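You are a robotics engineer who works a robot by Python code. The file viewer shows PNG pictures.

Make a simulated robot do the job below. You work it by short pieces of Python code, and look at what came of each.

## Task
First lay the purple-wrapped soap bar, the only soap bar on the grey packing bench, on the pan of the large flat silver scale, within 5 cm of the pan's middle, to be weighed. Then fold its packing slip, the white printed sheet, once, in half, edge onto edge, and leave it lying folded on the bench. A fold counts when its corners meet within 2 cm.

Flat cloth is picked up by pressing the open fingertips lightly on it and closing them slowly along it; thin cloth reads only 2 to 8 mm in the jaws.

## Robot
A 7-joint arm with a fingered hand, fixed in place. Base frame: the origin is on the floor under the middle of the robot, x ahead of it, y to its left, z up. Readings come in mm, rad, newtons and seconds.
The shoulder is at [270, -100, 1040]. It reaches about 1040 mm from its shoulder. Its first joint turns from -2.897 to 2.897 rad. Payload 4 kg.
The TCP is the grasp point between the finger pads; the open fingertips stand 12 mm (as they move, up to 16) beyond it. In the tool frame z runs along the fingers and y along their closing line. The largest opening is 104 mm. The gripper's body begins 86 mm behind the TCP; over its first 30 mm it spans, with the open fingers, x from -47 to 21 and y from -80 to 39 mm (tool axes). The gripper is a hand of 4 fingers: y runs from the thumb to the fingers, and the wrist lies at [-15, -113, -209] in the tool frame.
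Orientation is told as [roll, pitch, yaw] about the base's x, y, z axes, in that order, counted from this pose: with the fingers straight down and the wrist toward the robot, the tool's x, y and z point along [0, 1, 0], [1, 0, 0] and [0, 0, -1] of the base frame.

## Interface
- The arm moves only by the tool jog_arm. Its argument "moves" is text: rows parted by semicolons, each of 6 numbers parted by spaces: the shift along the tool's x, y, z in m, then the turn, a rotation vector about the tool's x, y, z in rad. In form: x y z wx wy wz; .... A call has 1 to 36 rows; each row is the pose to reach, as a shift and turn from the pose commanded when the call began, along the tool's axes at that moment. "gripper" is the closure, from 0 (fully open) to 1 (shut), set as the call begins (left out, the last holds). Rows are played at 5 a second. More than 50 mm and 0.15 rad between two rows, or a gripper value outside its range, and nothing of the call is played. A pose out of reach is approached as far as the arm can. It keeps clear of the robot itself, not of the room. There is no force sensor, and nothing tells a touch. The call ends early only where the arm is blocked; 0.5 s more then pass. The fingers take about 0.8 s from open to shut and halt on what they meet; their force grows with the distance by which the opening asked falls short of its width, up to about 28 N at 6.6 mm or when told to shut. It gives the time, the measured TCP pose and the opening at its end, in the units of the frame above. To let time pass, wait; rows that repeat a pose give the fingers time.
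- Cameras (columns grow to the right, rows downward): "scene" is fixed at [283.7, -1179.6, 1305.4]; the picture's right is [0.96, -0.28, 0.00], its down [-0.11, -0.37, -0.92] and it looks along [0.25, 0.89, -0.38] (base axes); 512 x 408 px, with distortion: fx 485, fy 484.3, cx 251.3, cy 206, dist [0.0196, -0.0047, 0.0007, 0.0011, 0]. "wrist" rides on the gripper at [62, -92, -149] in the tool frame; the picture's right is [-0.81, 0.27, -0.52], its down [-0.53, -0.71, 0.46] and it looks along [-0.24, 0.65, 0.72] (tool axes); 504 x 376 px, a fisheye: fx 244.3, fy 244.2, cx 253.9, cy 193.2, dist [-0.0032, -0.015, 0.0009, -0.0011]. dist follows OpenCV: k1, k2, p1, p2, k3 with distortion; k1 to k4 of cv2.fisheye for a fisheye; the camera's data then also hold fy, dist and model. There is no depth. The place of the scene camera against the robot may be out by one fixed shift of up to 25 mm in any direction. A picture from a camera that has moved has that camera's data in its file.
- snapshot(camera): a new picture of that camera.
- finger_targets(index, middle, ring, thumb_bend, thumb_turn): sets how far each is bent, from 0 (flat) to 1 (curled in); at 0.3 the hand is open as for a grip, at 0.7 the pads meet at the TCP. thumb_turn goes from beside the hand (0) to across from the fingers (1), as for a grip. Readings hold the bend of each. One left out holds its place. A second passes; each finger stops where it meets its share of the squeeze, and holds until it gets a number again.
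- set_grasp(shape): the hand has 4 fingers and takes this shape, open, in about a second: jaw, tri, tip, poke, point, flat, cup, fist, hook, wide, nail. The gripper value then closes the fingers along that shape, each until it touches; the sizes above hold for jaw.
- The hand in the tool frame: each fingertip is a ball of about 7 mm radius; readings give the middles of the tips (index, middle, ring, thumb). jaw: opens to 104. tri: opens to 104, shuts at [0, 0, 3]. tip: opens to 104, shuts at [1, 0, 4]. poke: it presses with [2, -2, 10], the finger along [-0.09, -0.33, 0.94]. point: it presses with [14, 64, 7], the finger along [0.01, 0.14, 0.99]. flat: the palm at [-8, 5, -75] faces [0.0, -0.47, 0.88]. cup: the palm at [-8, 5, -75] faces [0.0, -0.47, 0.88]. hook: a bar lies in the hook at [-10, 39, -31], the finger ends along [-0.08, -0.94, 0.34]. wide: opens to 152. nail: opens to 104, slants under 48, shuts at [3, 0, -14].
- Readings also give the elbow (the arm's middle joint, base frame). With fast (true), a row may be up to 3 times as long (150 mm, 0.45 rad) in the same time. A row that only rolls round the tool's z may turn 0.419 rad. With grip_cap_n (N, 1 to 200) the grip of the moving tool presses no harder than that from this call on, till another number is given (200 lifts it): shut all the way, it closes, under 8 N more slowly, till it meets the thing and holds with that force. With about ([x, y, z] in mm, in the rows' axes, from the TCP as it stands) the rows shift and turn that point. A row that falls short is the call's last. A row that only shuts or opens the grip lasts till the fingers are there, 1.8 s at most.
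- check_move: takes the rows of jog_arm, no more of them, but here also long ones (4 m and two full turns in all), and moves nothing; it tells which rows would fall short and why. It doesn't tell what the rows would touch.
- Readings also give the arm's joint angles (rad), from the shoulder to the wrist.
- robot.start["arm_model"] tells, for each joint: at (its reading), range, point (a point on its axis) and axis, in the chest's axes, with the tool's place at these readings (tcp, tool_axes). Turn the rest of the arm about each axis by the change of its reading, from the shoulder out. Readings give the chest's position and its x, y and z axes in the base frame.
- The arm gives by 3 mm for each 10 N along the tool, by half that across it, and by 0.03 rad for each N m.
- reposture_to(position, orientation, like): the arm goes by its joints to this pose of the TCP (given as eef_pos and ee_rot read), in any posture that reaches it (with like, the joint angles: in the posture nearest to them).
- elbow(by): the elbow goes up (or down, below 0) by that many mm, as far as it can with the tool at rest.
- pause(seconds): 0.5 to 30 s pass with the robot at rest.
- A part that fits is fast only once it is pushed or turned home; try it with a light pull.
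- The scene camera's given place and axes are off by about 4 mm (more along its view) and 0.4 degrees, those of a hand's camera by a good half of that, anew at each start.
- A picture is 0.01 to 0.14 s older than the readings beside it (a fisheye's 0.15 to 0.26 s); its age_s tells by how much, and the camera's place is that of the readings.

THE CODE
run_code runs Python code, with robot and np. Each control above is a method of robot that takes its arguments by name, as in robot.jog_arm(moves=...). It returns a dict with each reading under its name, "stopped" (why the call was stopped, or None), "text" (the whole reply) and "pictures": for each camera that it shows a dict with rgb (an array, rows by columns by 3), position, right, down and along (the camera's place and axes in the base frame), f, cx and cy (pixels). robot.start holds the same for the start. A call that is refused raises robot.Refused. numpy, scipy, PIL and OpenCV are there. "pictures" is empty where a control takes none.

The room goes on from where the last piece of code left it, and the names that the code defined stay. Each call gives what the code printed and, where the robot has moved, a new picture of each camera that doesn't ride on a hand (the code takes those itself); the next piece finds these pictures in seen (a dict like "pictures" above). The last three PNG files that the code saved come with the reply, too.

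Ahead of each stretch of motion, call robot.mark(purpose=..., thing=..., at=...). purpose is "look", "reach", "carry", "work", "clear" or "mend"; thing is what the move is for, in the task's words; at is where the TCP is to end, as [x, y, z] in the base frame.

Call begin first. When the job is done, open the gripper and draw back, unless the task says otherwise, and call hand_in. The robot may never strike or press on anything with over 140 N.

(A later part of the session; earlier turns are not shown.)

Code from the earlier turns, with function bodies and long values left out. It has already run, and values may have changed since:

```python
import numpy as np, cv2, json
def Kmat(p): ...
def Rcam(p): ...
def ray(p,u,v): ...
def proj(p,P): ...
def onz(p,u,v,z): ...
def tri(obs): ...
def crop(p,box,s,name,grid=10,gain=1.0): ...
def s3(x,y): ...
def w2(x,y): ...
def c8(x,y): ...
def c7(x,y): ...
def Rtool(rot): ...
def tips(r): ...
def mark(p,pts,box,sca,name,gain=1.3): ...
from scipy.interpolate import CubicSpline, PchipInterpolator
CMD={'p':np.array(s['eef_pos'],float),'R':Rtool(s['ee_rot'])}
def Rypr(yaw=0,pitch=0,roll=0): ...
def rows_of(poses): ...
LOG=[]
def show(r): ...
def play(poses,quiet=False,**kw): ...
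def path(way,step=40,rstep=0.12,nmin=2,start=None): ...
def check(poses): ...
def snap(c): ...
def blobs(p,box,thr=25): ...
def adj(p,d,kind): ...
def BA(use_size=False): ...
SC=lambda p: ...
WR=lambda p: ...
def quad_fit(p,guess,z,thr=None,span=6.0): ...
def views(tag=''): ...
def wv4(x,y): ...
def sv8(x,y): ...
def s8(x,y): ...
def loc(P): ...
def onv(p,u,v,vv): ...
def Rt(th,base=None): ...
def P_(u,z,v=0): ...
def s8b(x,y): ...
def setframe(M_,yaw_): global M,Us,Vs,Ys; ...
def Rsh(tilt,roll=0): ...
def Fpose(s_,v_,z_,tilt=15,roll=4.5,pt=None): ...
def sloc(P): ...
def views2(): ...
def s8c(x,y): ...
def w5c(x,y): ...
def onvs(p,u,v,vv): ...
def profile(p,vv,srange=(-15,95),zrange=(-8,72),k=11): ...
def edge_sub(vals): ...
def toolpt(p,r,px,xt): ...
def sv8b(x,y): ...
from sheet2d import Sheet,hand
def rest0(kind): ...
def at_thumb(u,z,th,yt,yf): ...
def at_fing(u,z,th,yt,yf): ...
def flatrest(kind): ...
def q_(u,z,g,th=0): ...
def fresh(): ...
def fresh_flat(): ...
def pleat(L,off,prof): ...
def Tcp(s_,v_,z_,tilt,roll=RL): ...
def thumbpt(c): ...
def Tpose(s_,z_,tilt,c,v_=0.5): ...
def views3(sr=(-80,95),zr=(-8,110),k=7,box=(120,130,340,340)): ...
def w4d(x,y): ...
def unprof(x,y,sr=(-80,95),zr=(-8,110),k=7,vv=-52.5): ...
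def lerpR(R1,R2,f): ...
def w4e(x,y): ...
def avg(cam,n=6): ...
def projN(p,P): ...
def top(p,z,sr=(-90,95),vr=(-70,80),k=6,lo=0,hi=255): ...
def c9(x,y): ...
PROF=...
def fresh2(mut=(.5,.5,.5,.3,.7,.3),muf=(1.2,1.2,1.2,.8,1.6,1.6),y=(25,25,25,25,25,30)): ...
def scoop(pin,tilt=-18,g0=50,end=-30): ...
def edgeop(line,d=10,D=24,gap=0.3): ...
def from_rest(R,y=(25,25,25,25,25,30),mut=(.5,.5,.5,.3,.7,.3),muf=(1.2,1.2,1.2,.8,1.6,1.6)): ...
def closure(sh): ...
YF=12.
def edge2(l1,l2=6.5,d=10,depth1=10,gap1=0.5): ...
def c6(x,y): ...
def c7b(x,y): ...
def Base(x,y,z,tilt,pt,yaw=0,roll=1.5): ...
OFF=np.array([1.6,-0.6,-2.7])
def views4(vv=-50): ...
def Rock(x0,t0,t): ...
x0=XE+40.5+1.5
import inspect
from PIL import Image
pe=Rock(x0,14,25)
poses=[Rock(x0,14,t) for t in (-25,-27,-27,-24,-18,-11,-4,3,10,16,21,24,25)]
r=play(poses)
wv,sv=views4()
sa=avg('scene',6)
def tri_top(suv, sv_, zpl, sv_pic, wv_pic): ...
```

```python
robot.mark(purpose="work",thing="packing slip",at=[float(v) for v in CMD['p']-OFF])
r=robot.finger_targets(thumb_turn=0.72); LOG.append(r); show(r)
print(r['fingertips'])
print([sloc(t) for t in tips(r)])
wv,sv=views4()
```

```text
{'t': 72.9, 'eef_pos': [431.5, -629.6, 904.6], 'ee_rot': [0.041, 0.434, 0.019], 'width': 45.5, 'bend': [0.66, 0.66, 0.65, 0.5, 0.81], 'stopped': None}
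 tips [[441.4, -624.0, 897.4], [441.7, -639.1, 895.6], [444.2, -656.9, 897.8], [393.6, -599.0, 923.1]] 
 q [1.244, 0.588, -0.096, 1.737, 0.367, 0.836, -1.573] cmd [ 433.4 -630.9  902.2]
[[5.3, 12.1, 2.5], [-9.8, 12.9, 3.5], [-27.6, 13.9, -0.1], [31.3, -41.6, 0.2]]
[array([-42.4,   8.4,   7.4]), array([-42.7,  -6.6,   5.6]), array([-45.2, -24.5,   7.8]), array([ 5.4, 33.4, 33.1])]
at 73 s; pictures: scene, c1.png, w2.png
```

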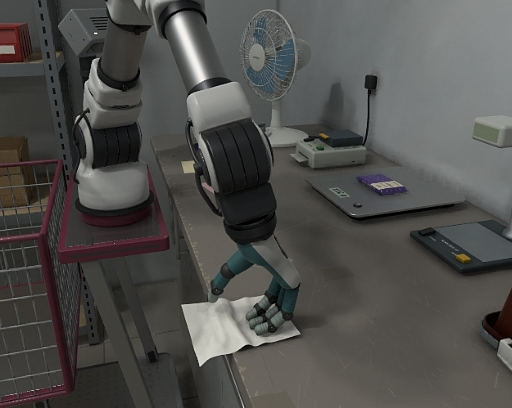

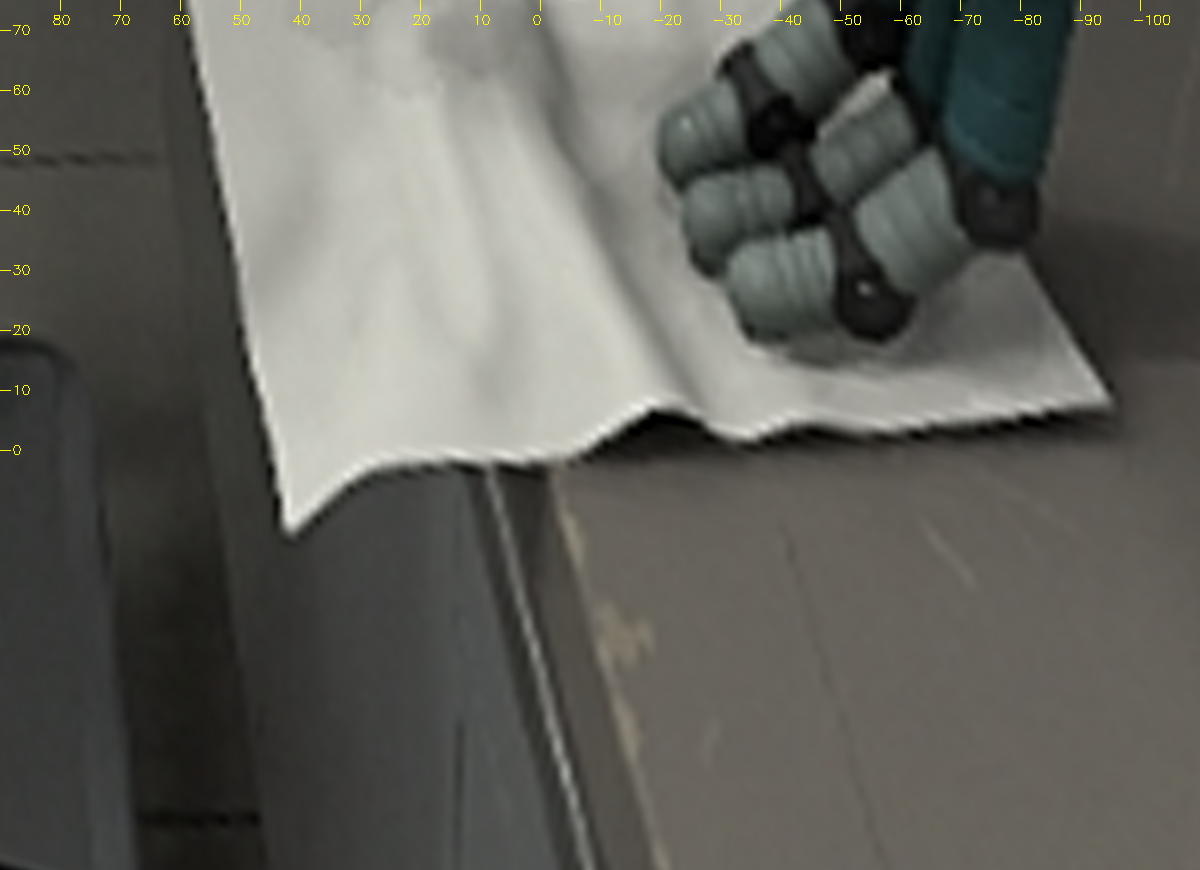

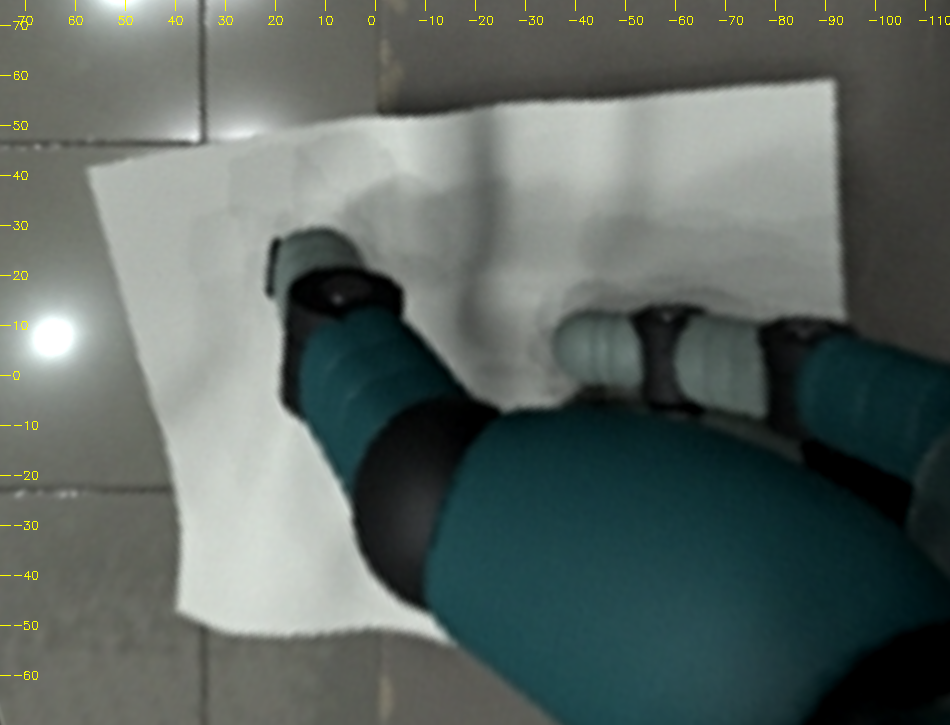

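```python
tp=np.array(r['fingertips'][3])
for t in (14,0,-10,-20,-27,-30,-33):
    p,R=Rock(x0,14,t); q=sloc(p-OFF+R@tp)
    d=np.hypot(q[0],q[2]); print(t,q, round(np.degrees(np.arctan2(q[2],q[0])-np.arcsin(min(1,7.7/d)))))
```

```text
14 [10.5 33.2 23.6] 49
0 [14.8 33.6 10.4] 10
-10 [15.9 34.   0.8] -26
-20 [15.2 34.3 -8.6] -56
-27 [ 13.9  34.5 -15. ] -69
-30 [ 13.   34.6 -17.6] -74
-33 [ 12.   34.7 -20.2] -78
at 73 s; pictures: none, as the robot has not moved
```

```python
pe=Rock(x0,14,25)
robot.mark(purpose="work",thing="packing slip",at=[float(v) for v in pe[0]-OFF])
ts=(22,15,7,-1,-9,-16,-22,-27,-30,-32,-32)
r=play([Rock(x0,14,t) for t in ts])
print([sloc(t) for t in tips(r)])
sa=avg('scene',3)
crop(sa,(175,270,320,385),8,'c2.png',grid=10,gain=1.3)
wv0=snap('wrist'); Image.fromarray(wv0['rgb']).resize((1008,752),Image.LANCZOS).save('wr.png')
```

```text
{'t': 75.6, 'eef_pos': [423.5, -629.8, 892.3], 'ee_rot': [0.036, -0.562, -0.023], 'width': 50.5, 'bend': [0.65, 0.66, 0.65, 0.49, 0.74], 'stopped': None}
 tips [[437.8, -623.6, 896.9], [436.3, -641.3, 896.1], [435.1, -657.7, 899.0], [387.1, -589.1, 874.2]] 
 q [1.957, 0.81, 0.377, 1.845, 1.114, 1.101, -2.484] cmd [ 423.4 -630.4  889.1]
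[array([-38.8,   8.9,   6.9]), array([-37.3,  -8.8,   6.1]), array([-36.1, -25.2,   9. ]), array([ 11.9,  43.4, -15.8])]
at 76 s; pictures: scene, c2.png, wr.png
```

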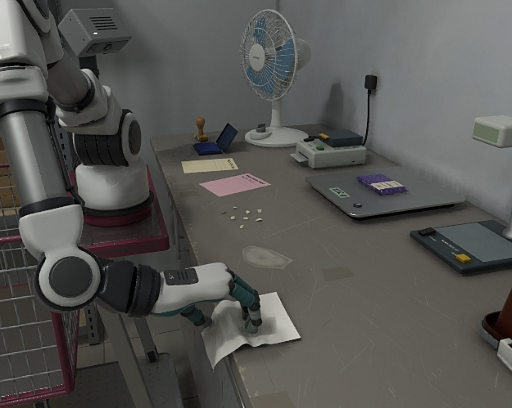

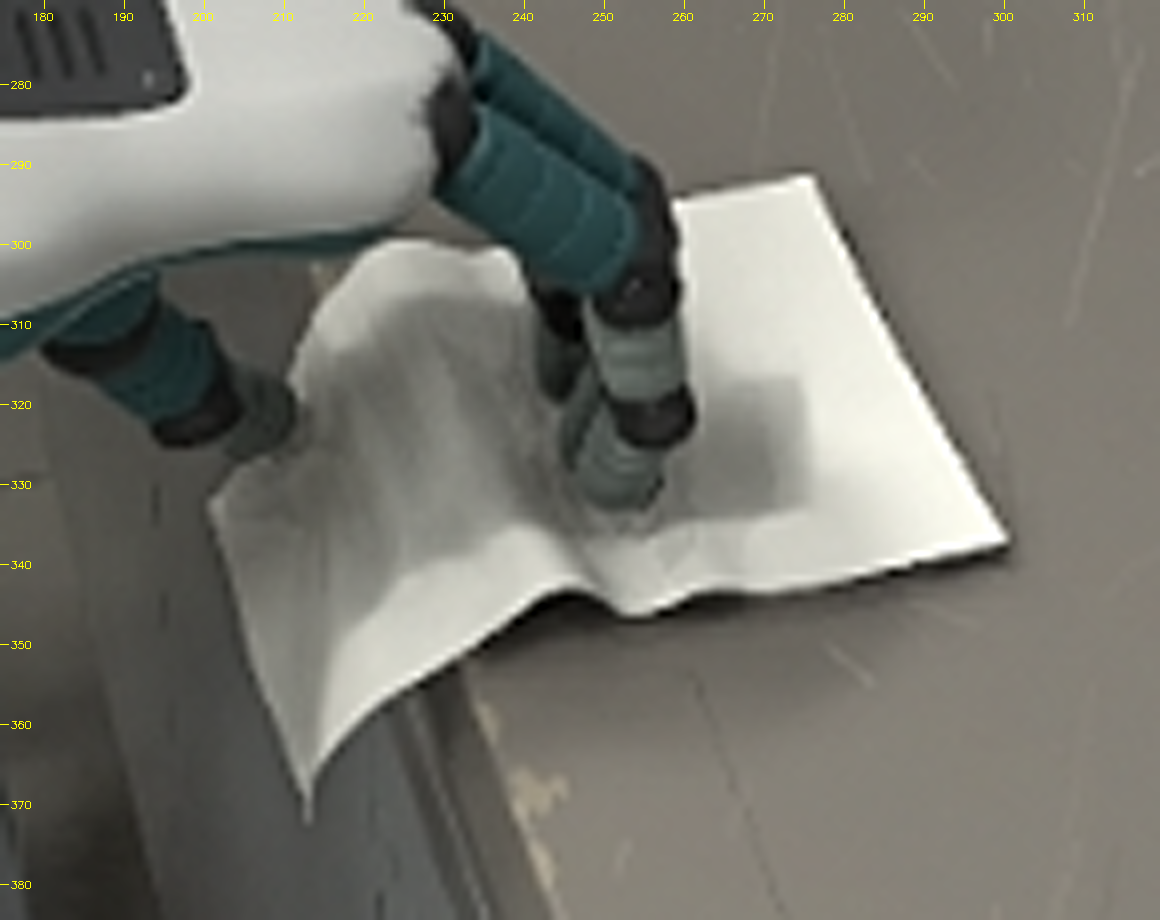

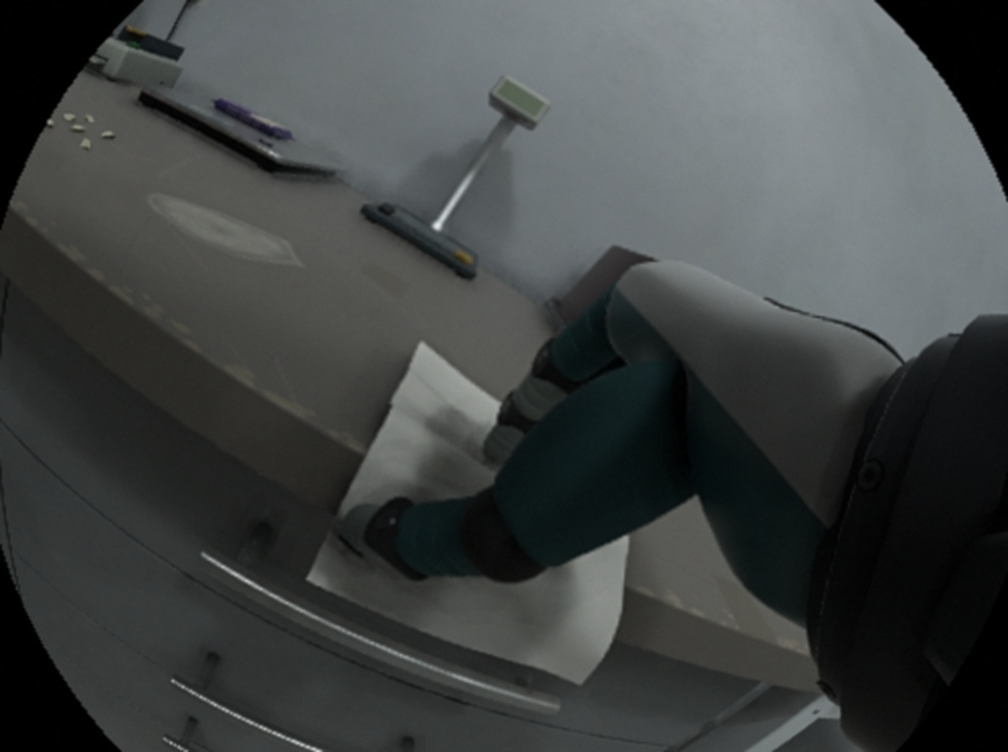

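```python
for a,b in (((200.6,332.6),(153.3,289.2)),((212.8,372.3),(291,341.5)),((275.8,291.4),(210.2,170.3))):
    X,res=tri([(SC(sa),*a),(WR(wv0),*b)]); print(sloc(X),res)
Image.fromarray(profile(SC(sa),50,(-110,60),(-50,45),7)).save('c1.png')
crop(wv0,(140,160,330,350),5,'w2.png',grid=20,gain=1.7)
```

```text
[ 23.   50.7 -39.1] [0.2 0.2]
[ 27.2 -51.4 -28.1] [2.4 2.4]
[-95.2  52.2  11.3] [0.5 0.5]
at 76 s; pictures: c1.png, w2.png
```

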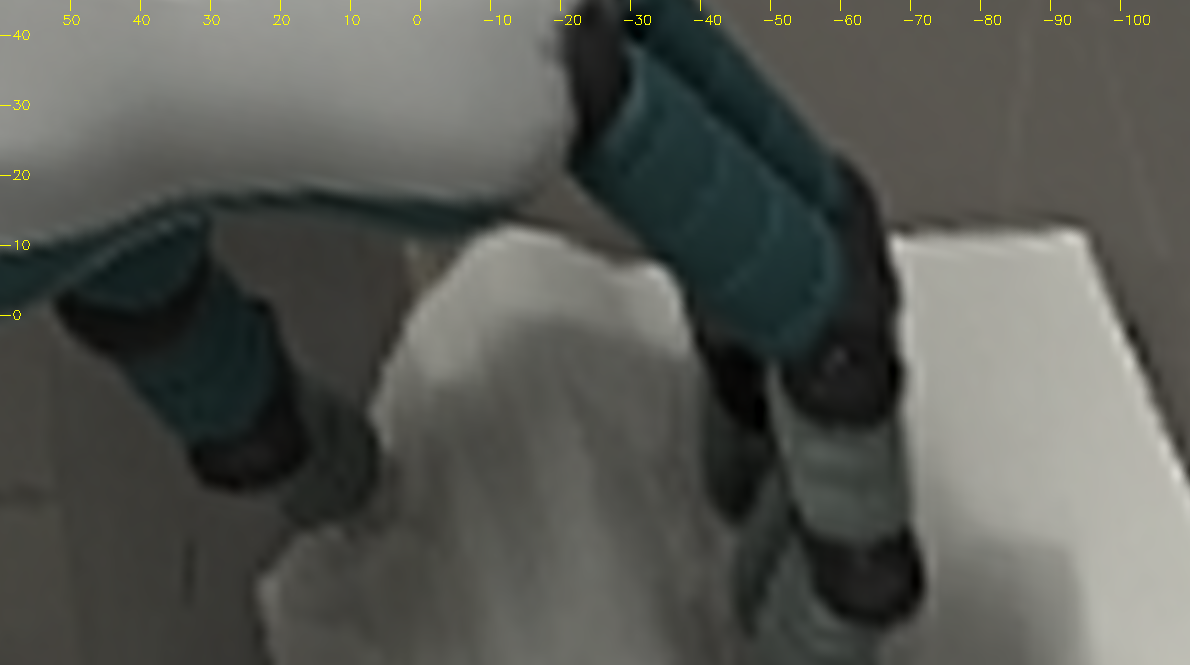

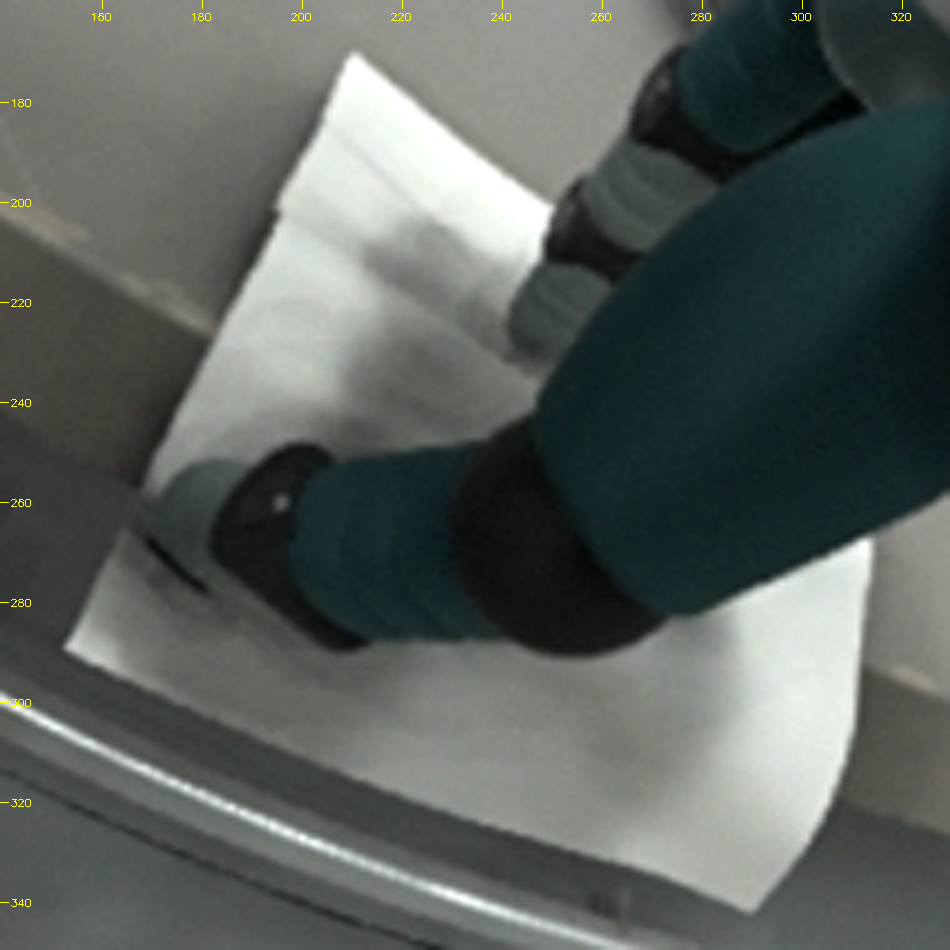

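```python
pe=Rock(x0,14,25)
robot.mark(purpose="work",thing="packing slip",at=[float(v) for v in pe[0]-OFF])
ts=(-29,-23,-16,-8,0,8,15,21,24,25)
r=play([Rock(x0,14,t) for t in ts])
print([sloc(t) for t in tips(r)])
wv,sv=views4()
sa=avg('scene',6)
crop(sa,(175,270,320,385),8,'c2.png',grid=10,gain=1.1)
```

```text
{'t': 78.2, 'eef_pos': [431.6, -630.4, 903.4], 'ee_rot': [0.037, 0.432, 0.011], 'width': 49.7, 'bend': [0.66, 0.66, 0.65, 0.49, 0.74], 'stopped': None}
 tips [[441.5, -624.2, 894.5], [441.7, -641.3, 893.6], [444.1, -657.8, 896.7], [395.7, -590.9, 924.8]] 
 q [1.25, 0.586, -0.087, 1.74, 0.361, 0.827, -1.56] cmd [ 433.4 -630.9  902.2]
[array([-42.5,   8.2,   4.5]), array([-42.7,  -8.9,   3.6]), array([-45.1, -25.4,   6.7]), array([ 3.3, 41.5, 34.8])]
at 78 s; pictures: scene, c1.png, w2.png, c2.png
```

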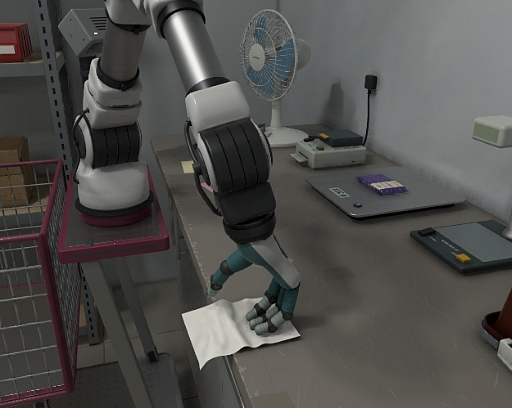

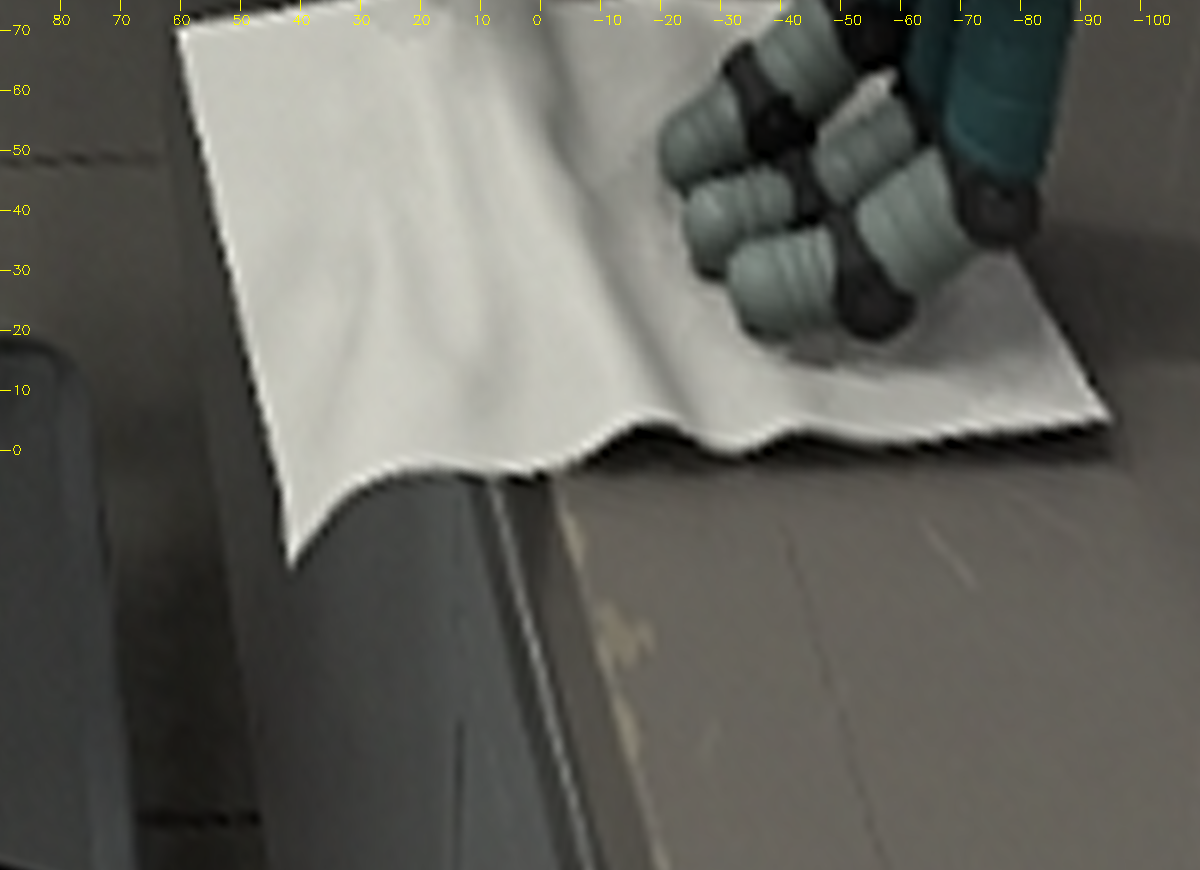

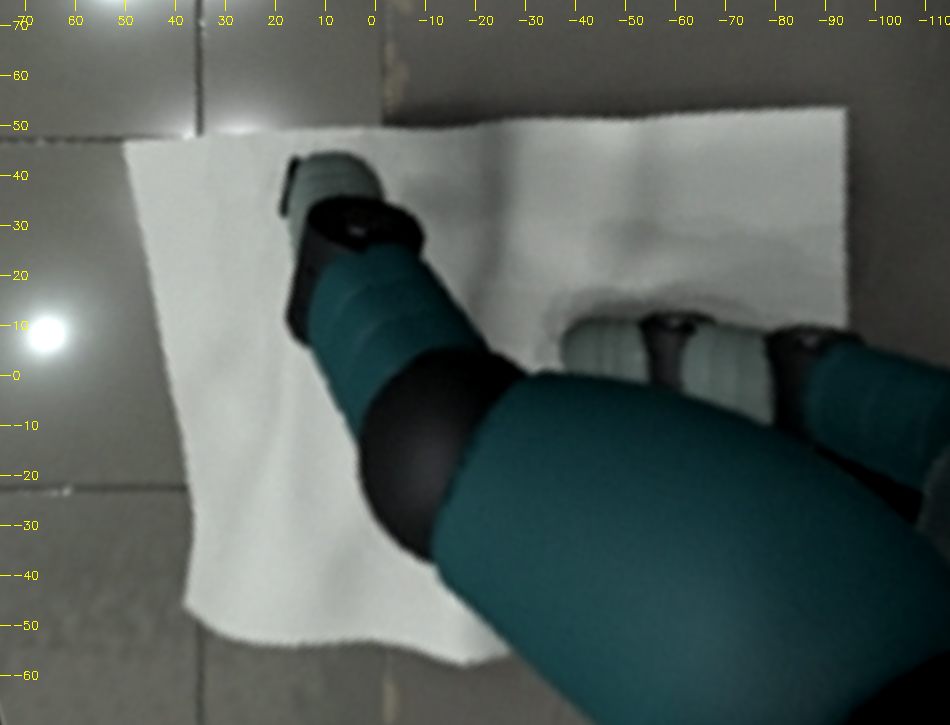

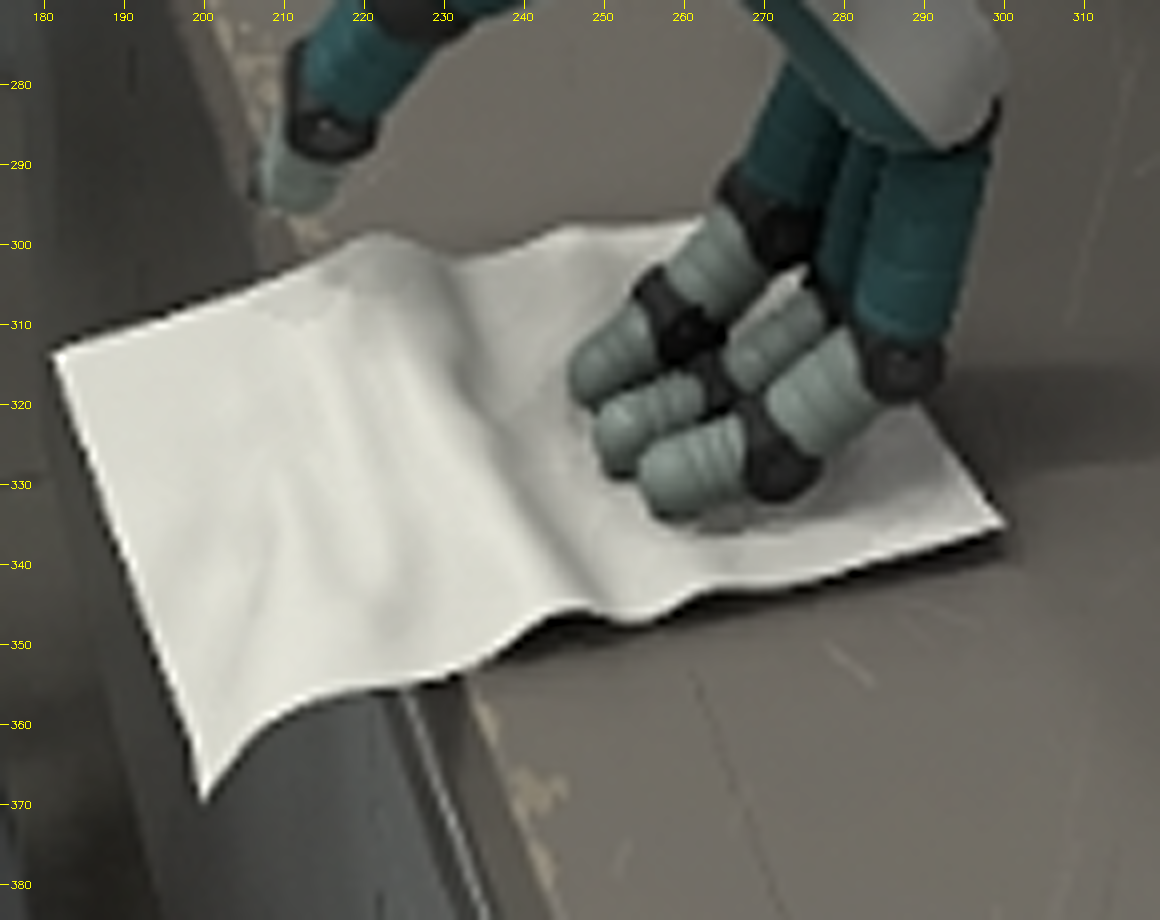

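```python
print(r['fingertips'])
rr=robot.snapshot(camera='wrist'); print(rr['text'])
wv=rr['pictures']['wrist']
print(tri_top((180.7,313.6),(50.2,46.5),3,sv,wv))
print(tri_top((199.6,369.7),(38.4,-46),3,sv,wv))
Image.fromarray(profile(SC(sa),49,(-110,70),(-30,45),6)).save('c1.png')
Image.fromarray(top(WR(wv),3,(-115,75),(-70,75),5,20,220)).save('w2.png')
```

```text
[[5.9, 12.8, 4.1], [-11.2, 13.2, 4.3], [-27.6, 13.9, -0.1], [40.0, -41.2, -3.1]]
taken
(array([50.7, 46.6,  2.8]), np.float64(0.8))
(array([ 43. , -55.6, -14.3]), np.float64(0.3))
at 78 s; pictures: c1.png, w2.png
```

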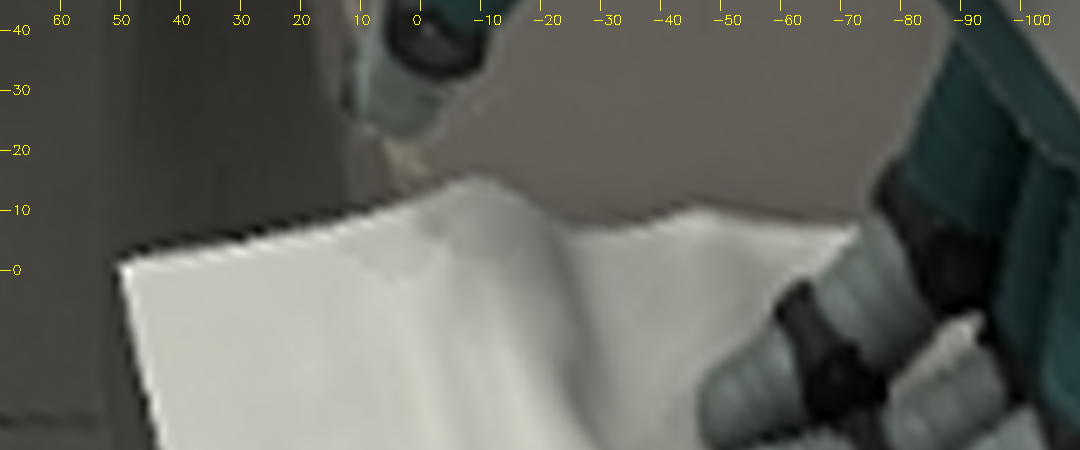

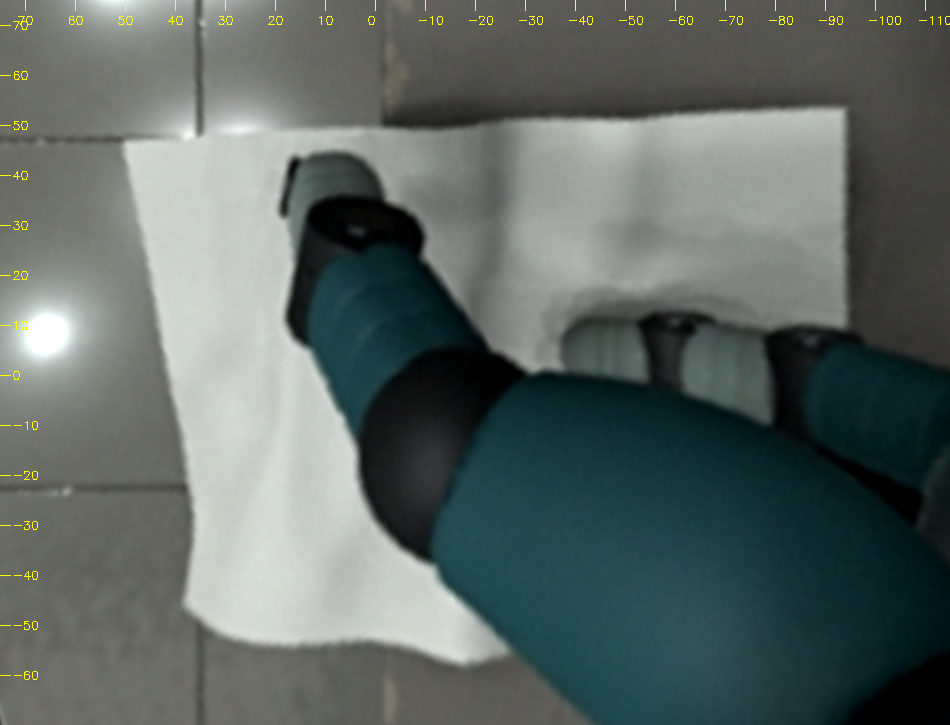

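```python
import dis,io
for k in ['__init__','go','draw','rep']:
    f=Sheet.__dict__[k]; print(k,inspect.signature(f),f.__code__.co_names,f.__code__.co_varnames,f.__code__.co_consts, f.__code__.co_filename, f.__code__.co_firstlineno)
import linecache
fn=Sheet.__dict__['go'].__code__.co_filename
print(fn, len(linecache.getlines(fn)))
print({k:np.round(v).tolist() for k,v in PROF.items()}, YF)
sh=fresh2(); print({k:(getattr(v,'shape',v)) for k,v in sh.__dict__.items()})
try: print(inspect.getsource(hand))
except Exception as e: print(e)
```

```text
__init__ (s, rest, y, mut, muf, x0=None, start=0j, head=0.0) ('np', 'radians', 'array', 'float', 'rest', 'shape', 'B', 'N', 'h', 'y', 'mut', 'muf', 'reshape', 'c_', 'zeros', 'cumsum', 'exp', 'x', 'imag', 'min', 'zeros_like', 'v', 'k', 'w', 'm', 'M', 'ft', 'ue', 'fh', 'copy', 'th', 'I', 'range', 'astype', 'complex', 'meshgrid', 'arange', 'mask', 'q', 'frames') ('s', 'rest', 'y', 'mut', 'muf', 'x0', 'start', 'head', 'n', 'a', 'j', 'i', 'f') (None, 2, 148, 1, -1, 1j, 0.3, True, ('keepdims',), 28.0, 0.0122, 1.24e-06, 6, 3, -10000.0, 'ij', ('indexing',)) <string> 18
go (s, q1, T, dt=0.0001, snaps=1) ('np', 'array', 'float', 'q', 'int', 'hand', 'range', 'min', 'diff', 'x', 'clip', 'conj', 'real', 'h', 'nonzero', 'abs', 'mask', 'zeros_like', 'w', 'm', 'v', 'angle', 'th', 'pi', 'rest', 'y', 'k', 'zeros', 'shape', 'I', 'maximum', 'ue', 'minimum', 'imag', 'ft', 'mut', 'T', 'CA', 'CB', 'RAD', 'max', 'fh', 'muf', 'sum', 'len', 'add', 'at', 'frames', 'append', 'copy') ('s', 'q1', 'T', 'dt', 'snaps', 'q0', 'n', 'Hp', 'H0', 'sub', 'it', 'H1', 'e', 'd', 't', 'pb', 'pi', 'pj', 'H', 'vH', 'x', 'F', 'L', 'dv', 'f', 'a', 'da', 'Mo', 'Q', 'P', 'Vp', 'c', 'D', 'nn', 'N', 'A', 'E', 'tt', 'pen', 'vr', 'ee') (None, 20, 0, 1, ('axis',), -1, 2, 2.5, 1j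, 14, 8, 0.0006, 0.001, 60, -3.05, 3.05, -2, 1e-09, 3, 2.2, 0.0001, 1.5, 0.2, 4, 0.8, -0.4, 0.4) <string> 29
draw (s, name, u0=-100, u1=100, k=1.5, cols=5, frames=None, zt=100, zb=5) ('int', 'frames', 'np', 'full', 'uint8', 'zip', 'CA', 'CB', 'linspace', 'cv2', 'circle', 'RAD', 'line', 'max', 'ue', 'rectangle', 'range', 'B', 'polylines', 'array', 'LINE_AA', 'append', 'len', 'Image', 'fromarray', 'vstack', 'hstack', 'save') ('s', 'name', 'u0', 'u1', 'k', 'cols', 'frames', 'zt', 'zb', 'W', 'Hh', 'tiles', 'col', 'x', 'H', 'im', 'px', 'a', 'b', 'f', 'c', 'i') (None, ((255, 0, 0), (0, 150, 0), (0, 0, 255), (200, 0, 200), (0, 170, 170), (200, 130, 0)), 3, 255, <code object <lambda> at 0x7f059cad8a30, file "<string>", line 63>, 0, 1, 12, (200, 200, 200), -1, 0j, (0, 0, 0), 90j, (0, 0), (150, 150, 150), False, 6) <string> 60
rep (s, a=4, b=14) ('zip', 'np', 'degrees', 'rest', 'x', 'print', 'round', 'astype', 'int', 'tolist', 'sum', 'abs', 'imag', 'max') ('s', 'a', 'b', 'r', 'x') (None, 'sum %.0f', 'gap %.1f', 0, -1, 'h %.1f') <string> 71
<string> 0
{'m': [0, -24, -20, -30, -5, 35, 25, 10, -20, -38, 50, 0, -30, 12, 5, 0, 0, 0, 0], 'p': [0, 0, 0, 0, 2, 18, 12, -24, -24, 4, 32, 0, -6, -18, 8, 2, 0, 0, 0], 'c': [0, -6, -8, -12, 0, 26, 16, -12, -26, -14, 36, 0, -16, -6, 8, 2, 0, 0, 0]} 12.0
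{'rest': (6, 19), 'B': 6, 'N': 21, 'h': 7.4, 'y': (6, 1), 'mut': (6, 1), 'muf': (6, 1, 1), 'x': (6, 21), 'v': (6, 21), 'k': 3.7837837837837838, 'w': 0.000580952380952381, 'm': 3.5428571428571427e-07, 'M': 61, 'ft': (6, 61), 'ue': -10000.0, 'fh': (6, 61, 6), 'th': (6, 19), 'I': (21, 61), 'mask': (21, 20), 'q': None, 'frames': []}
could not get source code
at 78 s; pictures: none, as the robot has not moved
```

```python
def prof2rest(pts):
    P=np.array(pts,float); u=-P[:,0]; z=P[:,1]
    d=np.r_[0,np.cumsum(np.hypot(np.diff(u),np.diff(z)))]
    t=np.linspace(0,d[-1],21); U=PchipInterpolator(d,u)(t); Z=PchipInterpolator(d,z)(t)
    a=np.degrees(np.arctan2(np.diff(Z),np.diff(U))); print('len',d[-1].round(1),'u of v10,v11',U[10].round(1),U[11].round(1),'head',a[0].round())
    return np.diff(a).round()
pm=[(43,-15),(37.3,-8),(31.3,-2),(21.3,1),(11.3,0.3),(4.3,-0.2),(-3.7,1.5),(-10.7,6),(-16.7,8.5),(-22.7,6),(-29.7,2.5),(-34.7,3.5),(-42.7,6),(-49,4.5),(-56,3.5),(-69,4),(-94,6)]
pp=[(50.3,1.5),(30,5),(10,10),(0,13),(-10,15.5),(-17,12),(-24,7),(-30,6),(-38,7.5),(-46,10.3),(-52,9),(-62,7.5),(-72,7),(-95,8)]
Rm=prof2rest(pm); Rp=prof2rest(pp); print(Rm); print(Rp)
print(np.round(hand([0,0,0,12,12]),1)); print(CA,CB,RAD)
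```

```text
len 147.4 u of v10,v11 22.0 28.6 head 51.0
len 150.4 u of v10,v11 21.3 28.2 head 9.0
[ -3. -20. -20. -13.   0.  14.  20.  -1. -44. -14.  38.   8. -31.   7.
   8.   1.   1.   1.   1.]
[  2.   1.   2.   2.   1.   1.  -1. -33. -20.  18.  25.  14. -20. -11.
   5.   4.   3.   2.   2.]
[-12.  -2.2j -22.4+16.7j -35.2+49.8j -33.4+82.j   12.  -3.1j  26.1 +9.5j
  39.8+34.5j  31. +72.3j]
[0 1 2 4 5 6] [1 2 3 5 6 7] [ 7.5  9.  11.  14.   7.   7.5  9.  10. ]
at 78 s; pictures: none, as the robot has not moved
```

```python
import time
Rc=((Rm+Rp)/2).round()
def now_sheet():
    R=[Rm,Rp,Rc,Rc,Rc,Rc]
    sh=from_rest(R)
    sh.x=sh.x-sh.x[:,11:12].real+28.5
    return sh
def op2(line,D=25,gap=1.0,uf=42.6,tmin=None,draw=None):
    sh=now_sheet(); yf=13; yt=D-yf
    sh.go(at_fing(uf,45,25,yt,yf),0.2,snaps=0); sh.go(at_fing(uf,6.9,25,yt,yf),0.5,snaps=1)
    # put edge by sliding
    sh.ue=line-10
    f=lambda t: uf-10+7*np.radians(t-25)
    sh.go(at_fing(f(25),6.9,25,yt,yf),0.3)
    ts=np.arange(-20,-60,-0.5); 
    th=next(t for t in ts if (f(t)-sh.ue)-D*np.cos(np.radians(t))>-(7.7+gap)) if tmin is None else tmin
    print('line',line,'d',round(f(th)-sh.ue,1),'th',th)
    for t in (10,-10,th/2-10,th): sh.go(at_fing(f(t),6.9,t,yt,yf),0.3)
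    sh.rep(3,15)
    for t in (th/2,0,20): sh.go(at_fing(f(t),6.9,t,yt,yf),0.25,snaps=int(t==20))
    u=f(20)
    sh.go(at_fing(u+15,6.9,20,yt,yf),0.3); sh.go(at_fing(u+40,6.9,20,yt,yf),0.3); sh.go(at_fing(u+100,6.9,20,yt,yf),0.6)
    sh.go(at_fing(u+100,80,20,yt,yf),0.5,snaps=0); sh.go(sh.q,0.5); sh.rep(3,15); print()
    if draw: sh.draw(draw,-80,200,1.3,4,zt=70,zb=80)
    return sh
t0=time.time()
S28=op2(28.5,draw='m1.png'); S25=op2(25,draw='m2.png'); S22=op2(21.5,D=29,draw='m3.png'); print(time.time()-t0)
```

```text
Traceback (most recent call last):
  File "code76", line 27, in <module>
    S28=op2(28.5,draw='m1.png'); S25=op2(25,draw='m2.png'); S22=op2(21.5,D=29,draw='m3.png'); print(time.time()-t0)
  File "code76", line 16, in op2
    th=next(t for t in ts if (f(t)-sh.ue)-D*np.cos(np.radians(t))>-(7.7+gap)) if tmin is None else tmin
       ~~~~^^^^^^^^^^^^^^^^^^^^^^^^^^^^^^^^^^^^^^^^^^^^^^^^^^^^^^^^^^^^^^^^^^
StopIteration
at 78 s; pictures: none, as the robot has not moved
```

```python
def op2b(line,tmin=-42,gap=1.0,uf=42.6,draw=None):
    d=uf+7*np.radians(tmin-25)-line; D=(d+7.7+gap)/np.cos(np.radians(tmin)); print('D',round(D,1))
    return op2(line,D,gap,uf,tmin,draw)
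t0=time.time()
S28=op2b(28.5,draw='m1.png'); S25=op2b(25,draw='m2.png'); S22=op2b(21.5,draw='m3.png'); print(time.time()-t0)
```

```text
D 19.7
line 28.5 d 5.9 th -42
[-13, 0, 14, 20, -1, -44, -14, 38, -51, -20, 7, 8] sum -95 gap 109.6 h 9.7
[2, 1, 1, -1, -33, -20, 18, 25, -50, -20, -11, 5] sum -67 gap 116.8 h 5.4
[-6, 0, 8, 10, -17, -32, 2, 32, -50, -22, -2, 6] sum -82 gap 113.4 h 5.5
[-6, 0, 8, 10, -17, -32, 2, 32, -53, -22, -2, 6] sum -85 gap 113.0 h 5.5
[-6, 0, 8, 10, -17, -32, 2, 32, -46, -21, -2, 6] sum -76 gap 114.0 h 5.5
[-6, 0, 8, 10, -17, -32, 2, 32, -39, -26, -2, 6] sum -75 gap 113.1 h 5.5
[-13, 0, 14, 20, -1, -44, -14, 38, -46, -10, 7, 8] sum -80 gap 138.7 h 16.0
[2, 1, 1, -1, -33, -20, 18, 25, -47, -9, -11, 5] sum -53 gap 140.7 h 17.3
[-6, 0, 8, 10, -17, -32, 2, 32, -46, -10, -2, 6] sum -67 gap 142.0 h 15.3
[-6, 0, 8, 10, -17, -32, 2, 32, -49, -9, -2, 6] sum -68 gap 141.4 h 16.3
[-6, 0, 8, 10, -17, -32, 2, 32, -47, -11, -2, 6] sum -68 gap 142.1 h 15.0
[-6, 0, 8, 10, -17, -32, 2, 32, -41, -19, -2, 6] sum -70 gap 141.3 h 16.5

D 24.4
line 25 d 9.4 th -42
[-13, 0, 14, 20, -1, -44, -14, -20, -43, -9, 7, 8] sum -135 gap 111.1 h 11.6
[2, 1, 1, -1, -33, -20, 18, -16, -44, -8, -11, 5] sum -90 gap 108.7 h 5.2
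[-6, 0, 8, 10, -17, -32, 2, -17, -44, -9, -2, 6] sum -112 gap 108.9 h 5.2
[-6, 0, 8, 10, -17, -32, 2, -17, -44, -10, -2, 6] sum -113 gap 108.9 h 5.2
[-6, 0, 8, 10, -17, -32, 2, -17, -42, -9, -2, 6] sum -111 gap 108.8 h 5.1
[-6, 0, 8, 10, -17, -32, 2, -4, -41, -17, -2, 6] sum -104 gap 109.3 h 5.4
[-13, 0, 14, 20, -1, -44, -14, -20, -30, -4, 7, 8] sum -115 gap 127.4 h 31.6
[2, 1, 1, -1, -33, -20, 18, -16, -34, -7, -11, 5] sum -79 gap 134.1 h 27.3
[-6, 0, 8, 10, -17, -32, 2, -17, -30, -8, -2, 6] sum -97 gap 132.9 h 29.2
[-6, 0, 8, 10, -17, -32, 2, -17, -29, -9, -2, 6] sum -98 gap 130.9 h 31.2
[-6, 0, 8, 10, -17, -32, 2, -17, -28, -8, -2, 6] sum -96 gap 135.1 h 26.8
[-6, 0, 8, 10, -17, -32, 2, -10, -39, -15, -2, 6] sum -106 gap 126.3 h 34.8

D 29.1
line 21.5 d 12.9 th -42
[-13, 0, 14, 20, -1, -37, -14, -54, 8, -21, 7, 8] sum -122 gap 113.5 h 10.7
[2, 1, 1, -1, -33, -20, 18, -65, 14, -20, -11, 5] sum -93 gap 109.7 h 5.5
[-6, 0, 8, 10, -17, -32, 2, -59, 11, -22, -2, 6] sum -112 gap 108.3 h 5.4
[-6, 0, 8, 10, -17, -32, 2, -61, 11, -22, -2, 6] sum -114 gap 108.2 h 5.5
[-6, 0, 8, 10, -17, -32, 2, -57, 11, -21, -2, 6] sum -109 gap 108.4 h 5.4
[-6, 0, 8, 10, -17, -32, 2, -48, 11, -25, -2, 6] sum -104 gap 108.7 h 5.5
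[-13, 0, 14, 20, -1, -37, -14, -41, 8, -15, 7, 8] sum -104 gap 131.7 h 27.4
[2, 1, 1, -1, -33, -20, 18, -52, 14, -19, -11, 5] sum -79 gap 133.3 h 29.0
[-6, 0, 8, 10, -17, -32, 2, -52, 11, -19, -2, 6] sum -102 gap 129.6 h 33.0
[-6, 0, 8, 10, -17, -32, 2, -62, 11, -19, -2, 6] sum -112 gap 120.1 h 40.8
[-6, 0, 8, 10, -17, -32, 2, -45, 11, -17, -2, 6] sum -93 gap 135.0 h 27.1
[-6, 0, 8, 10, -17, -32, 2, -55, 11, -24, -2, 6] sum -110 gap 122.6 h 39.0

99.29989194869995
at 78 s; pictures: m1.png, m2.png, m3.png
```

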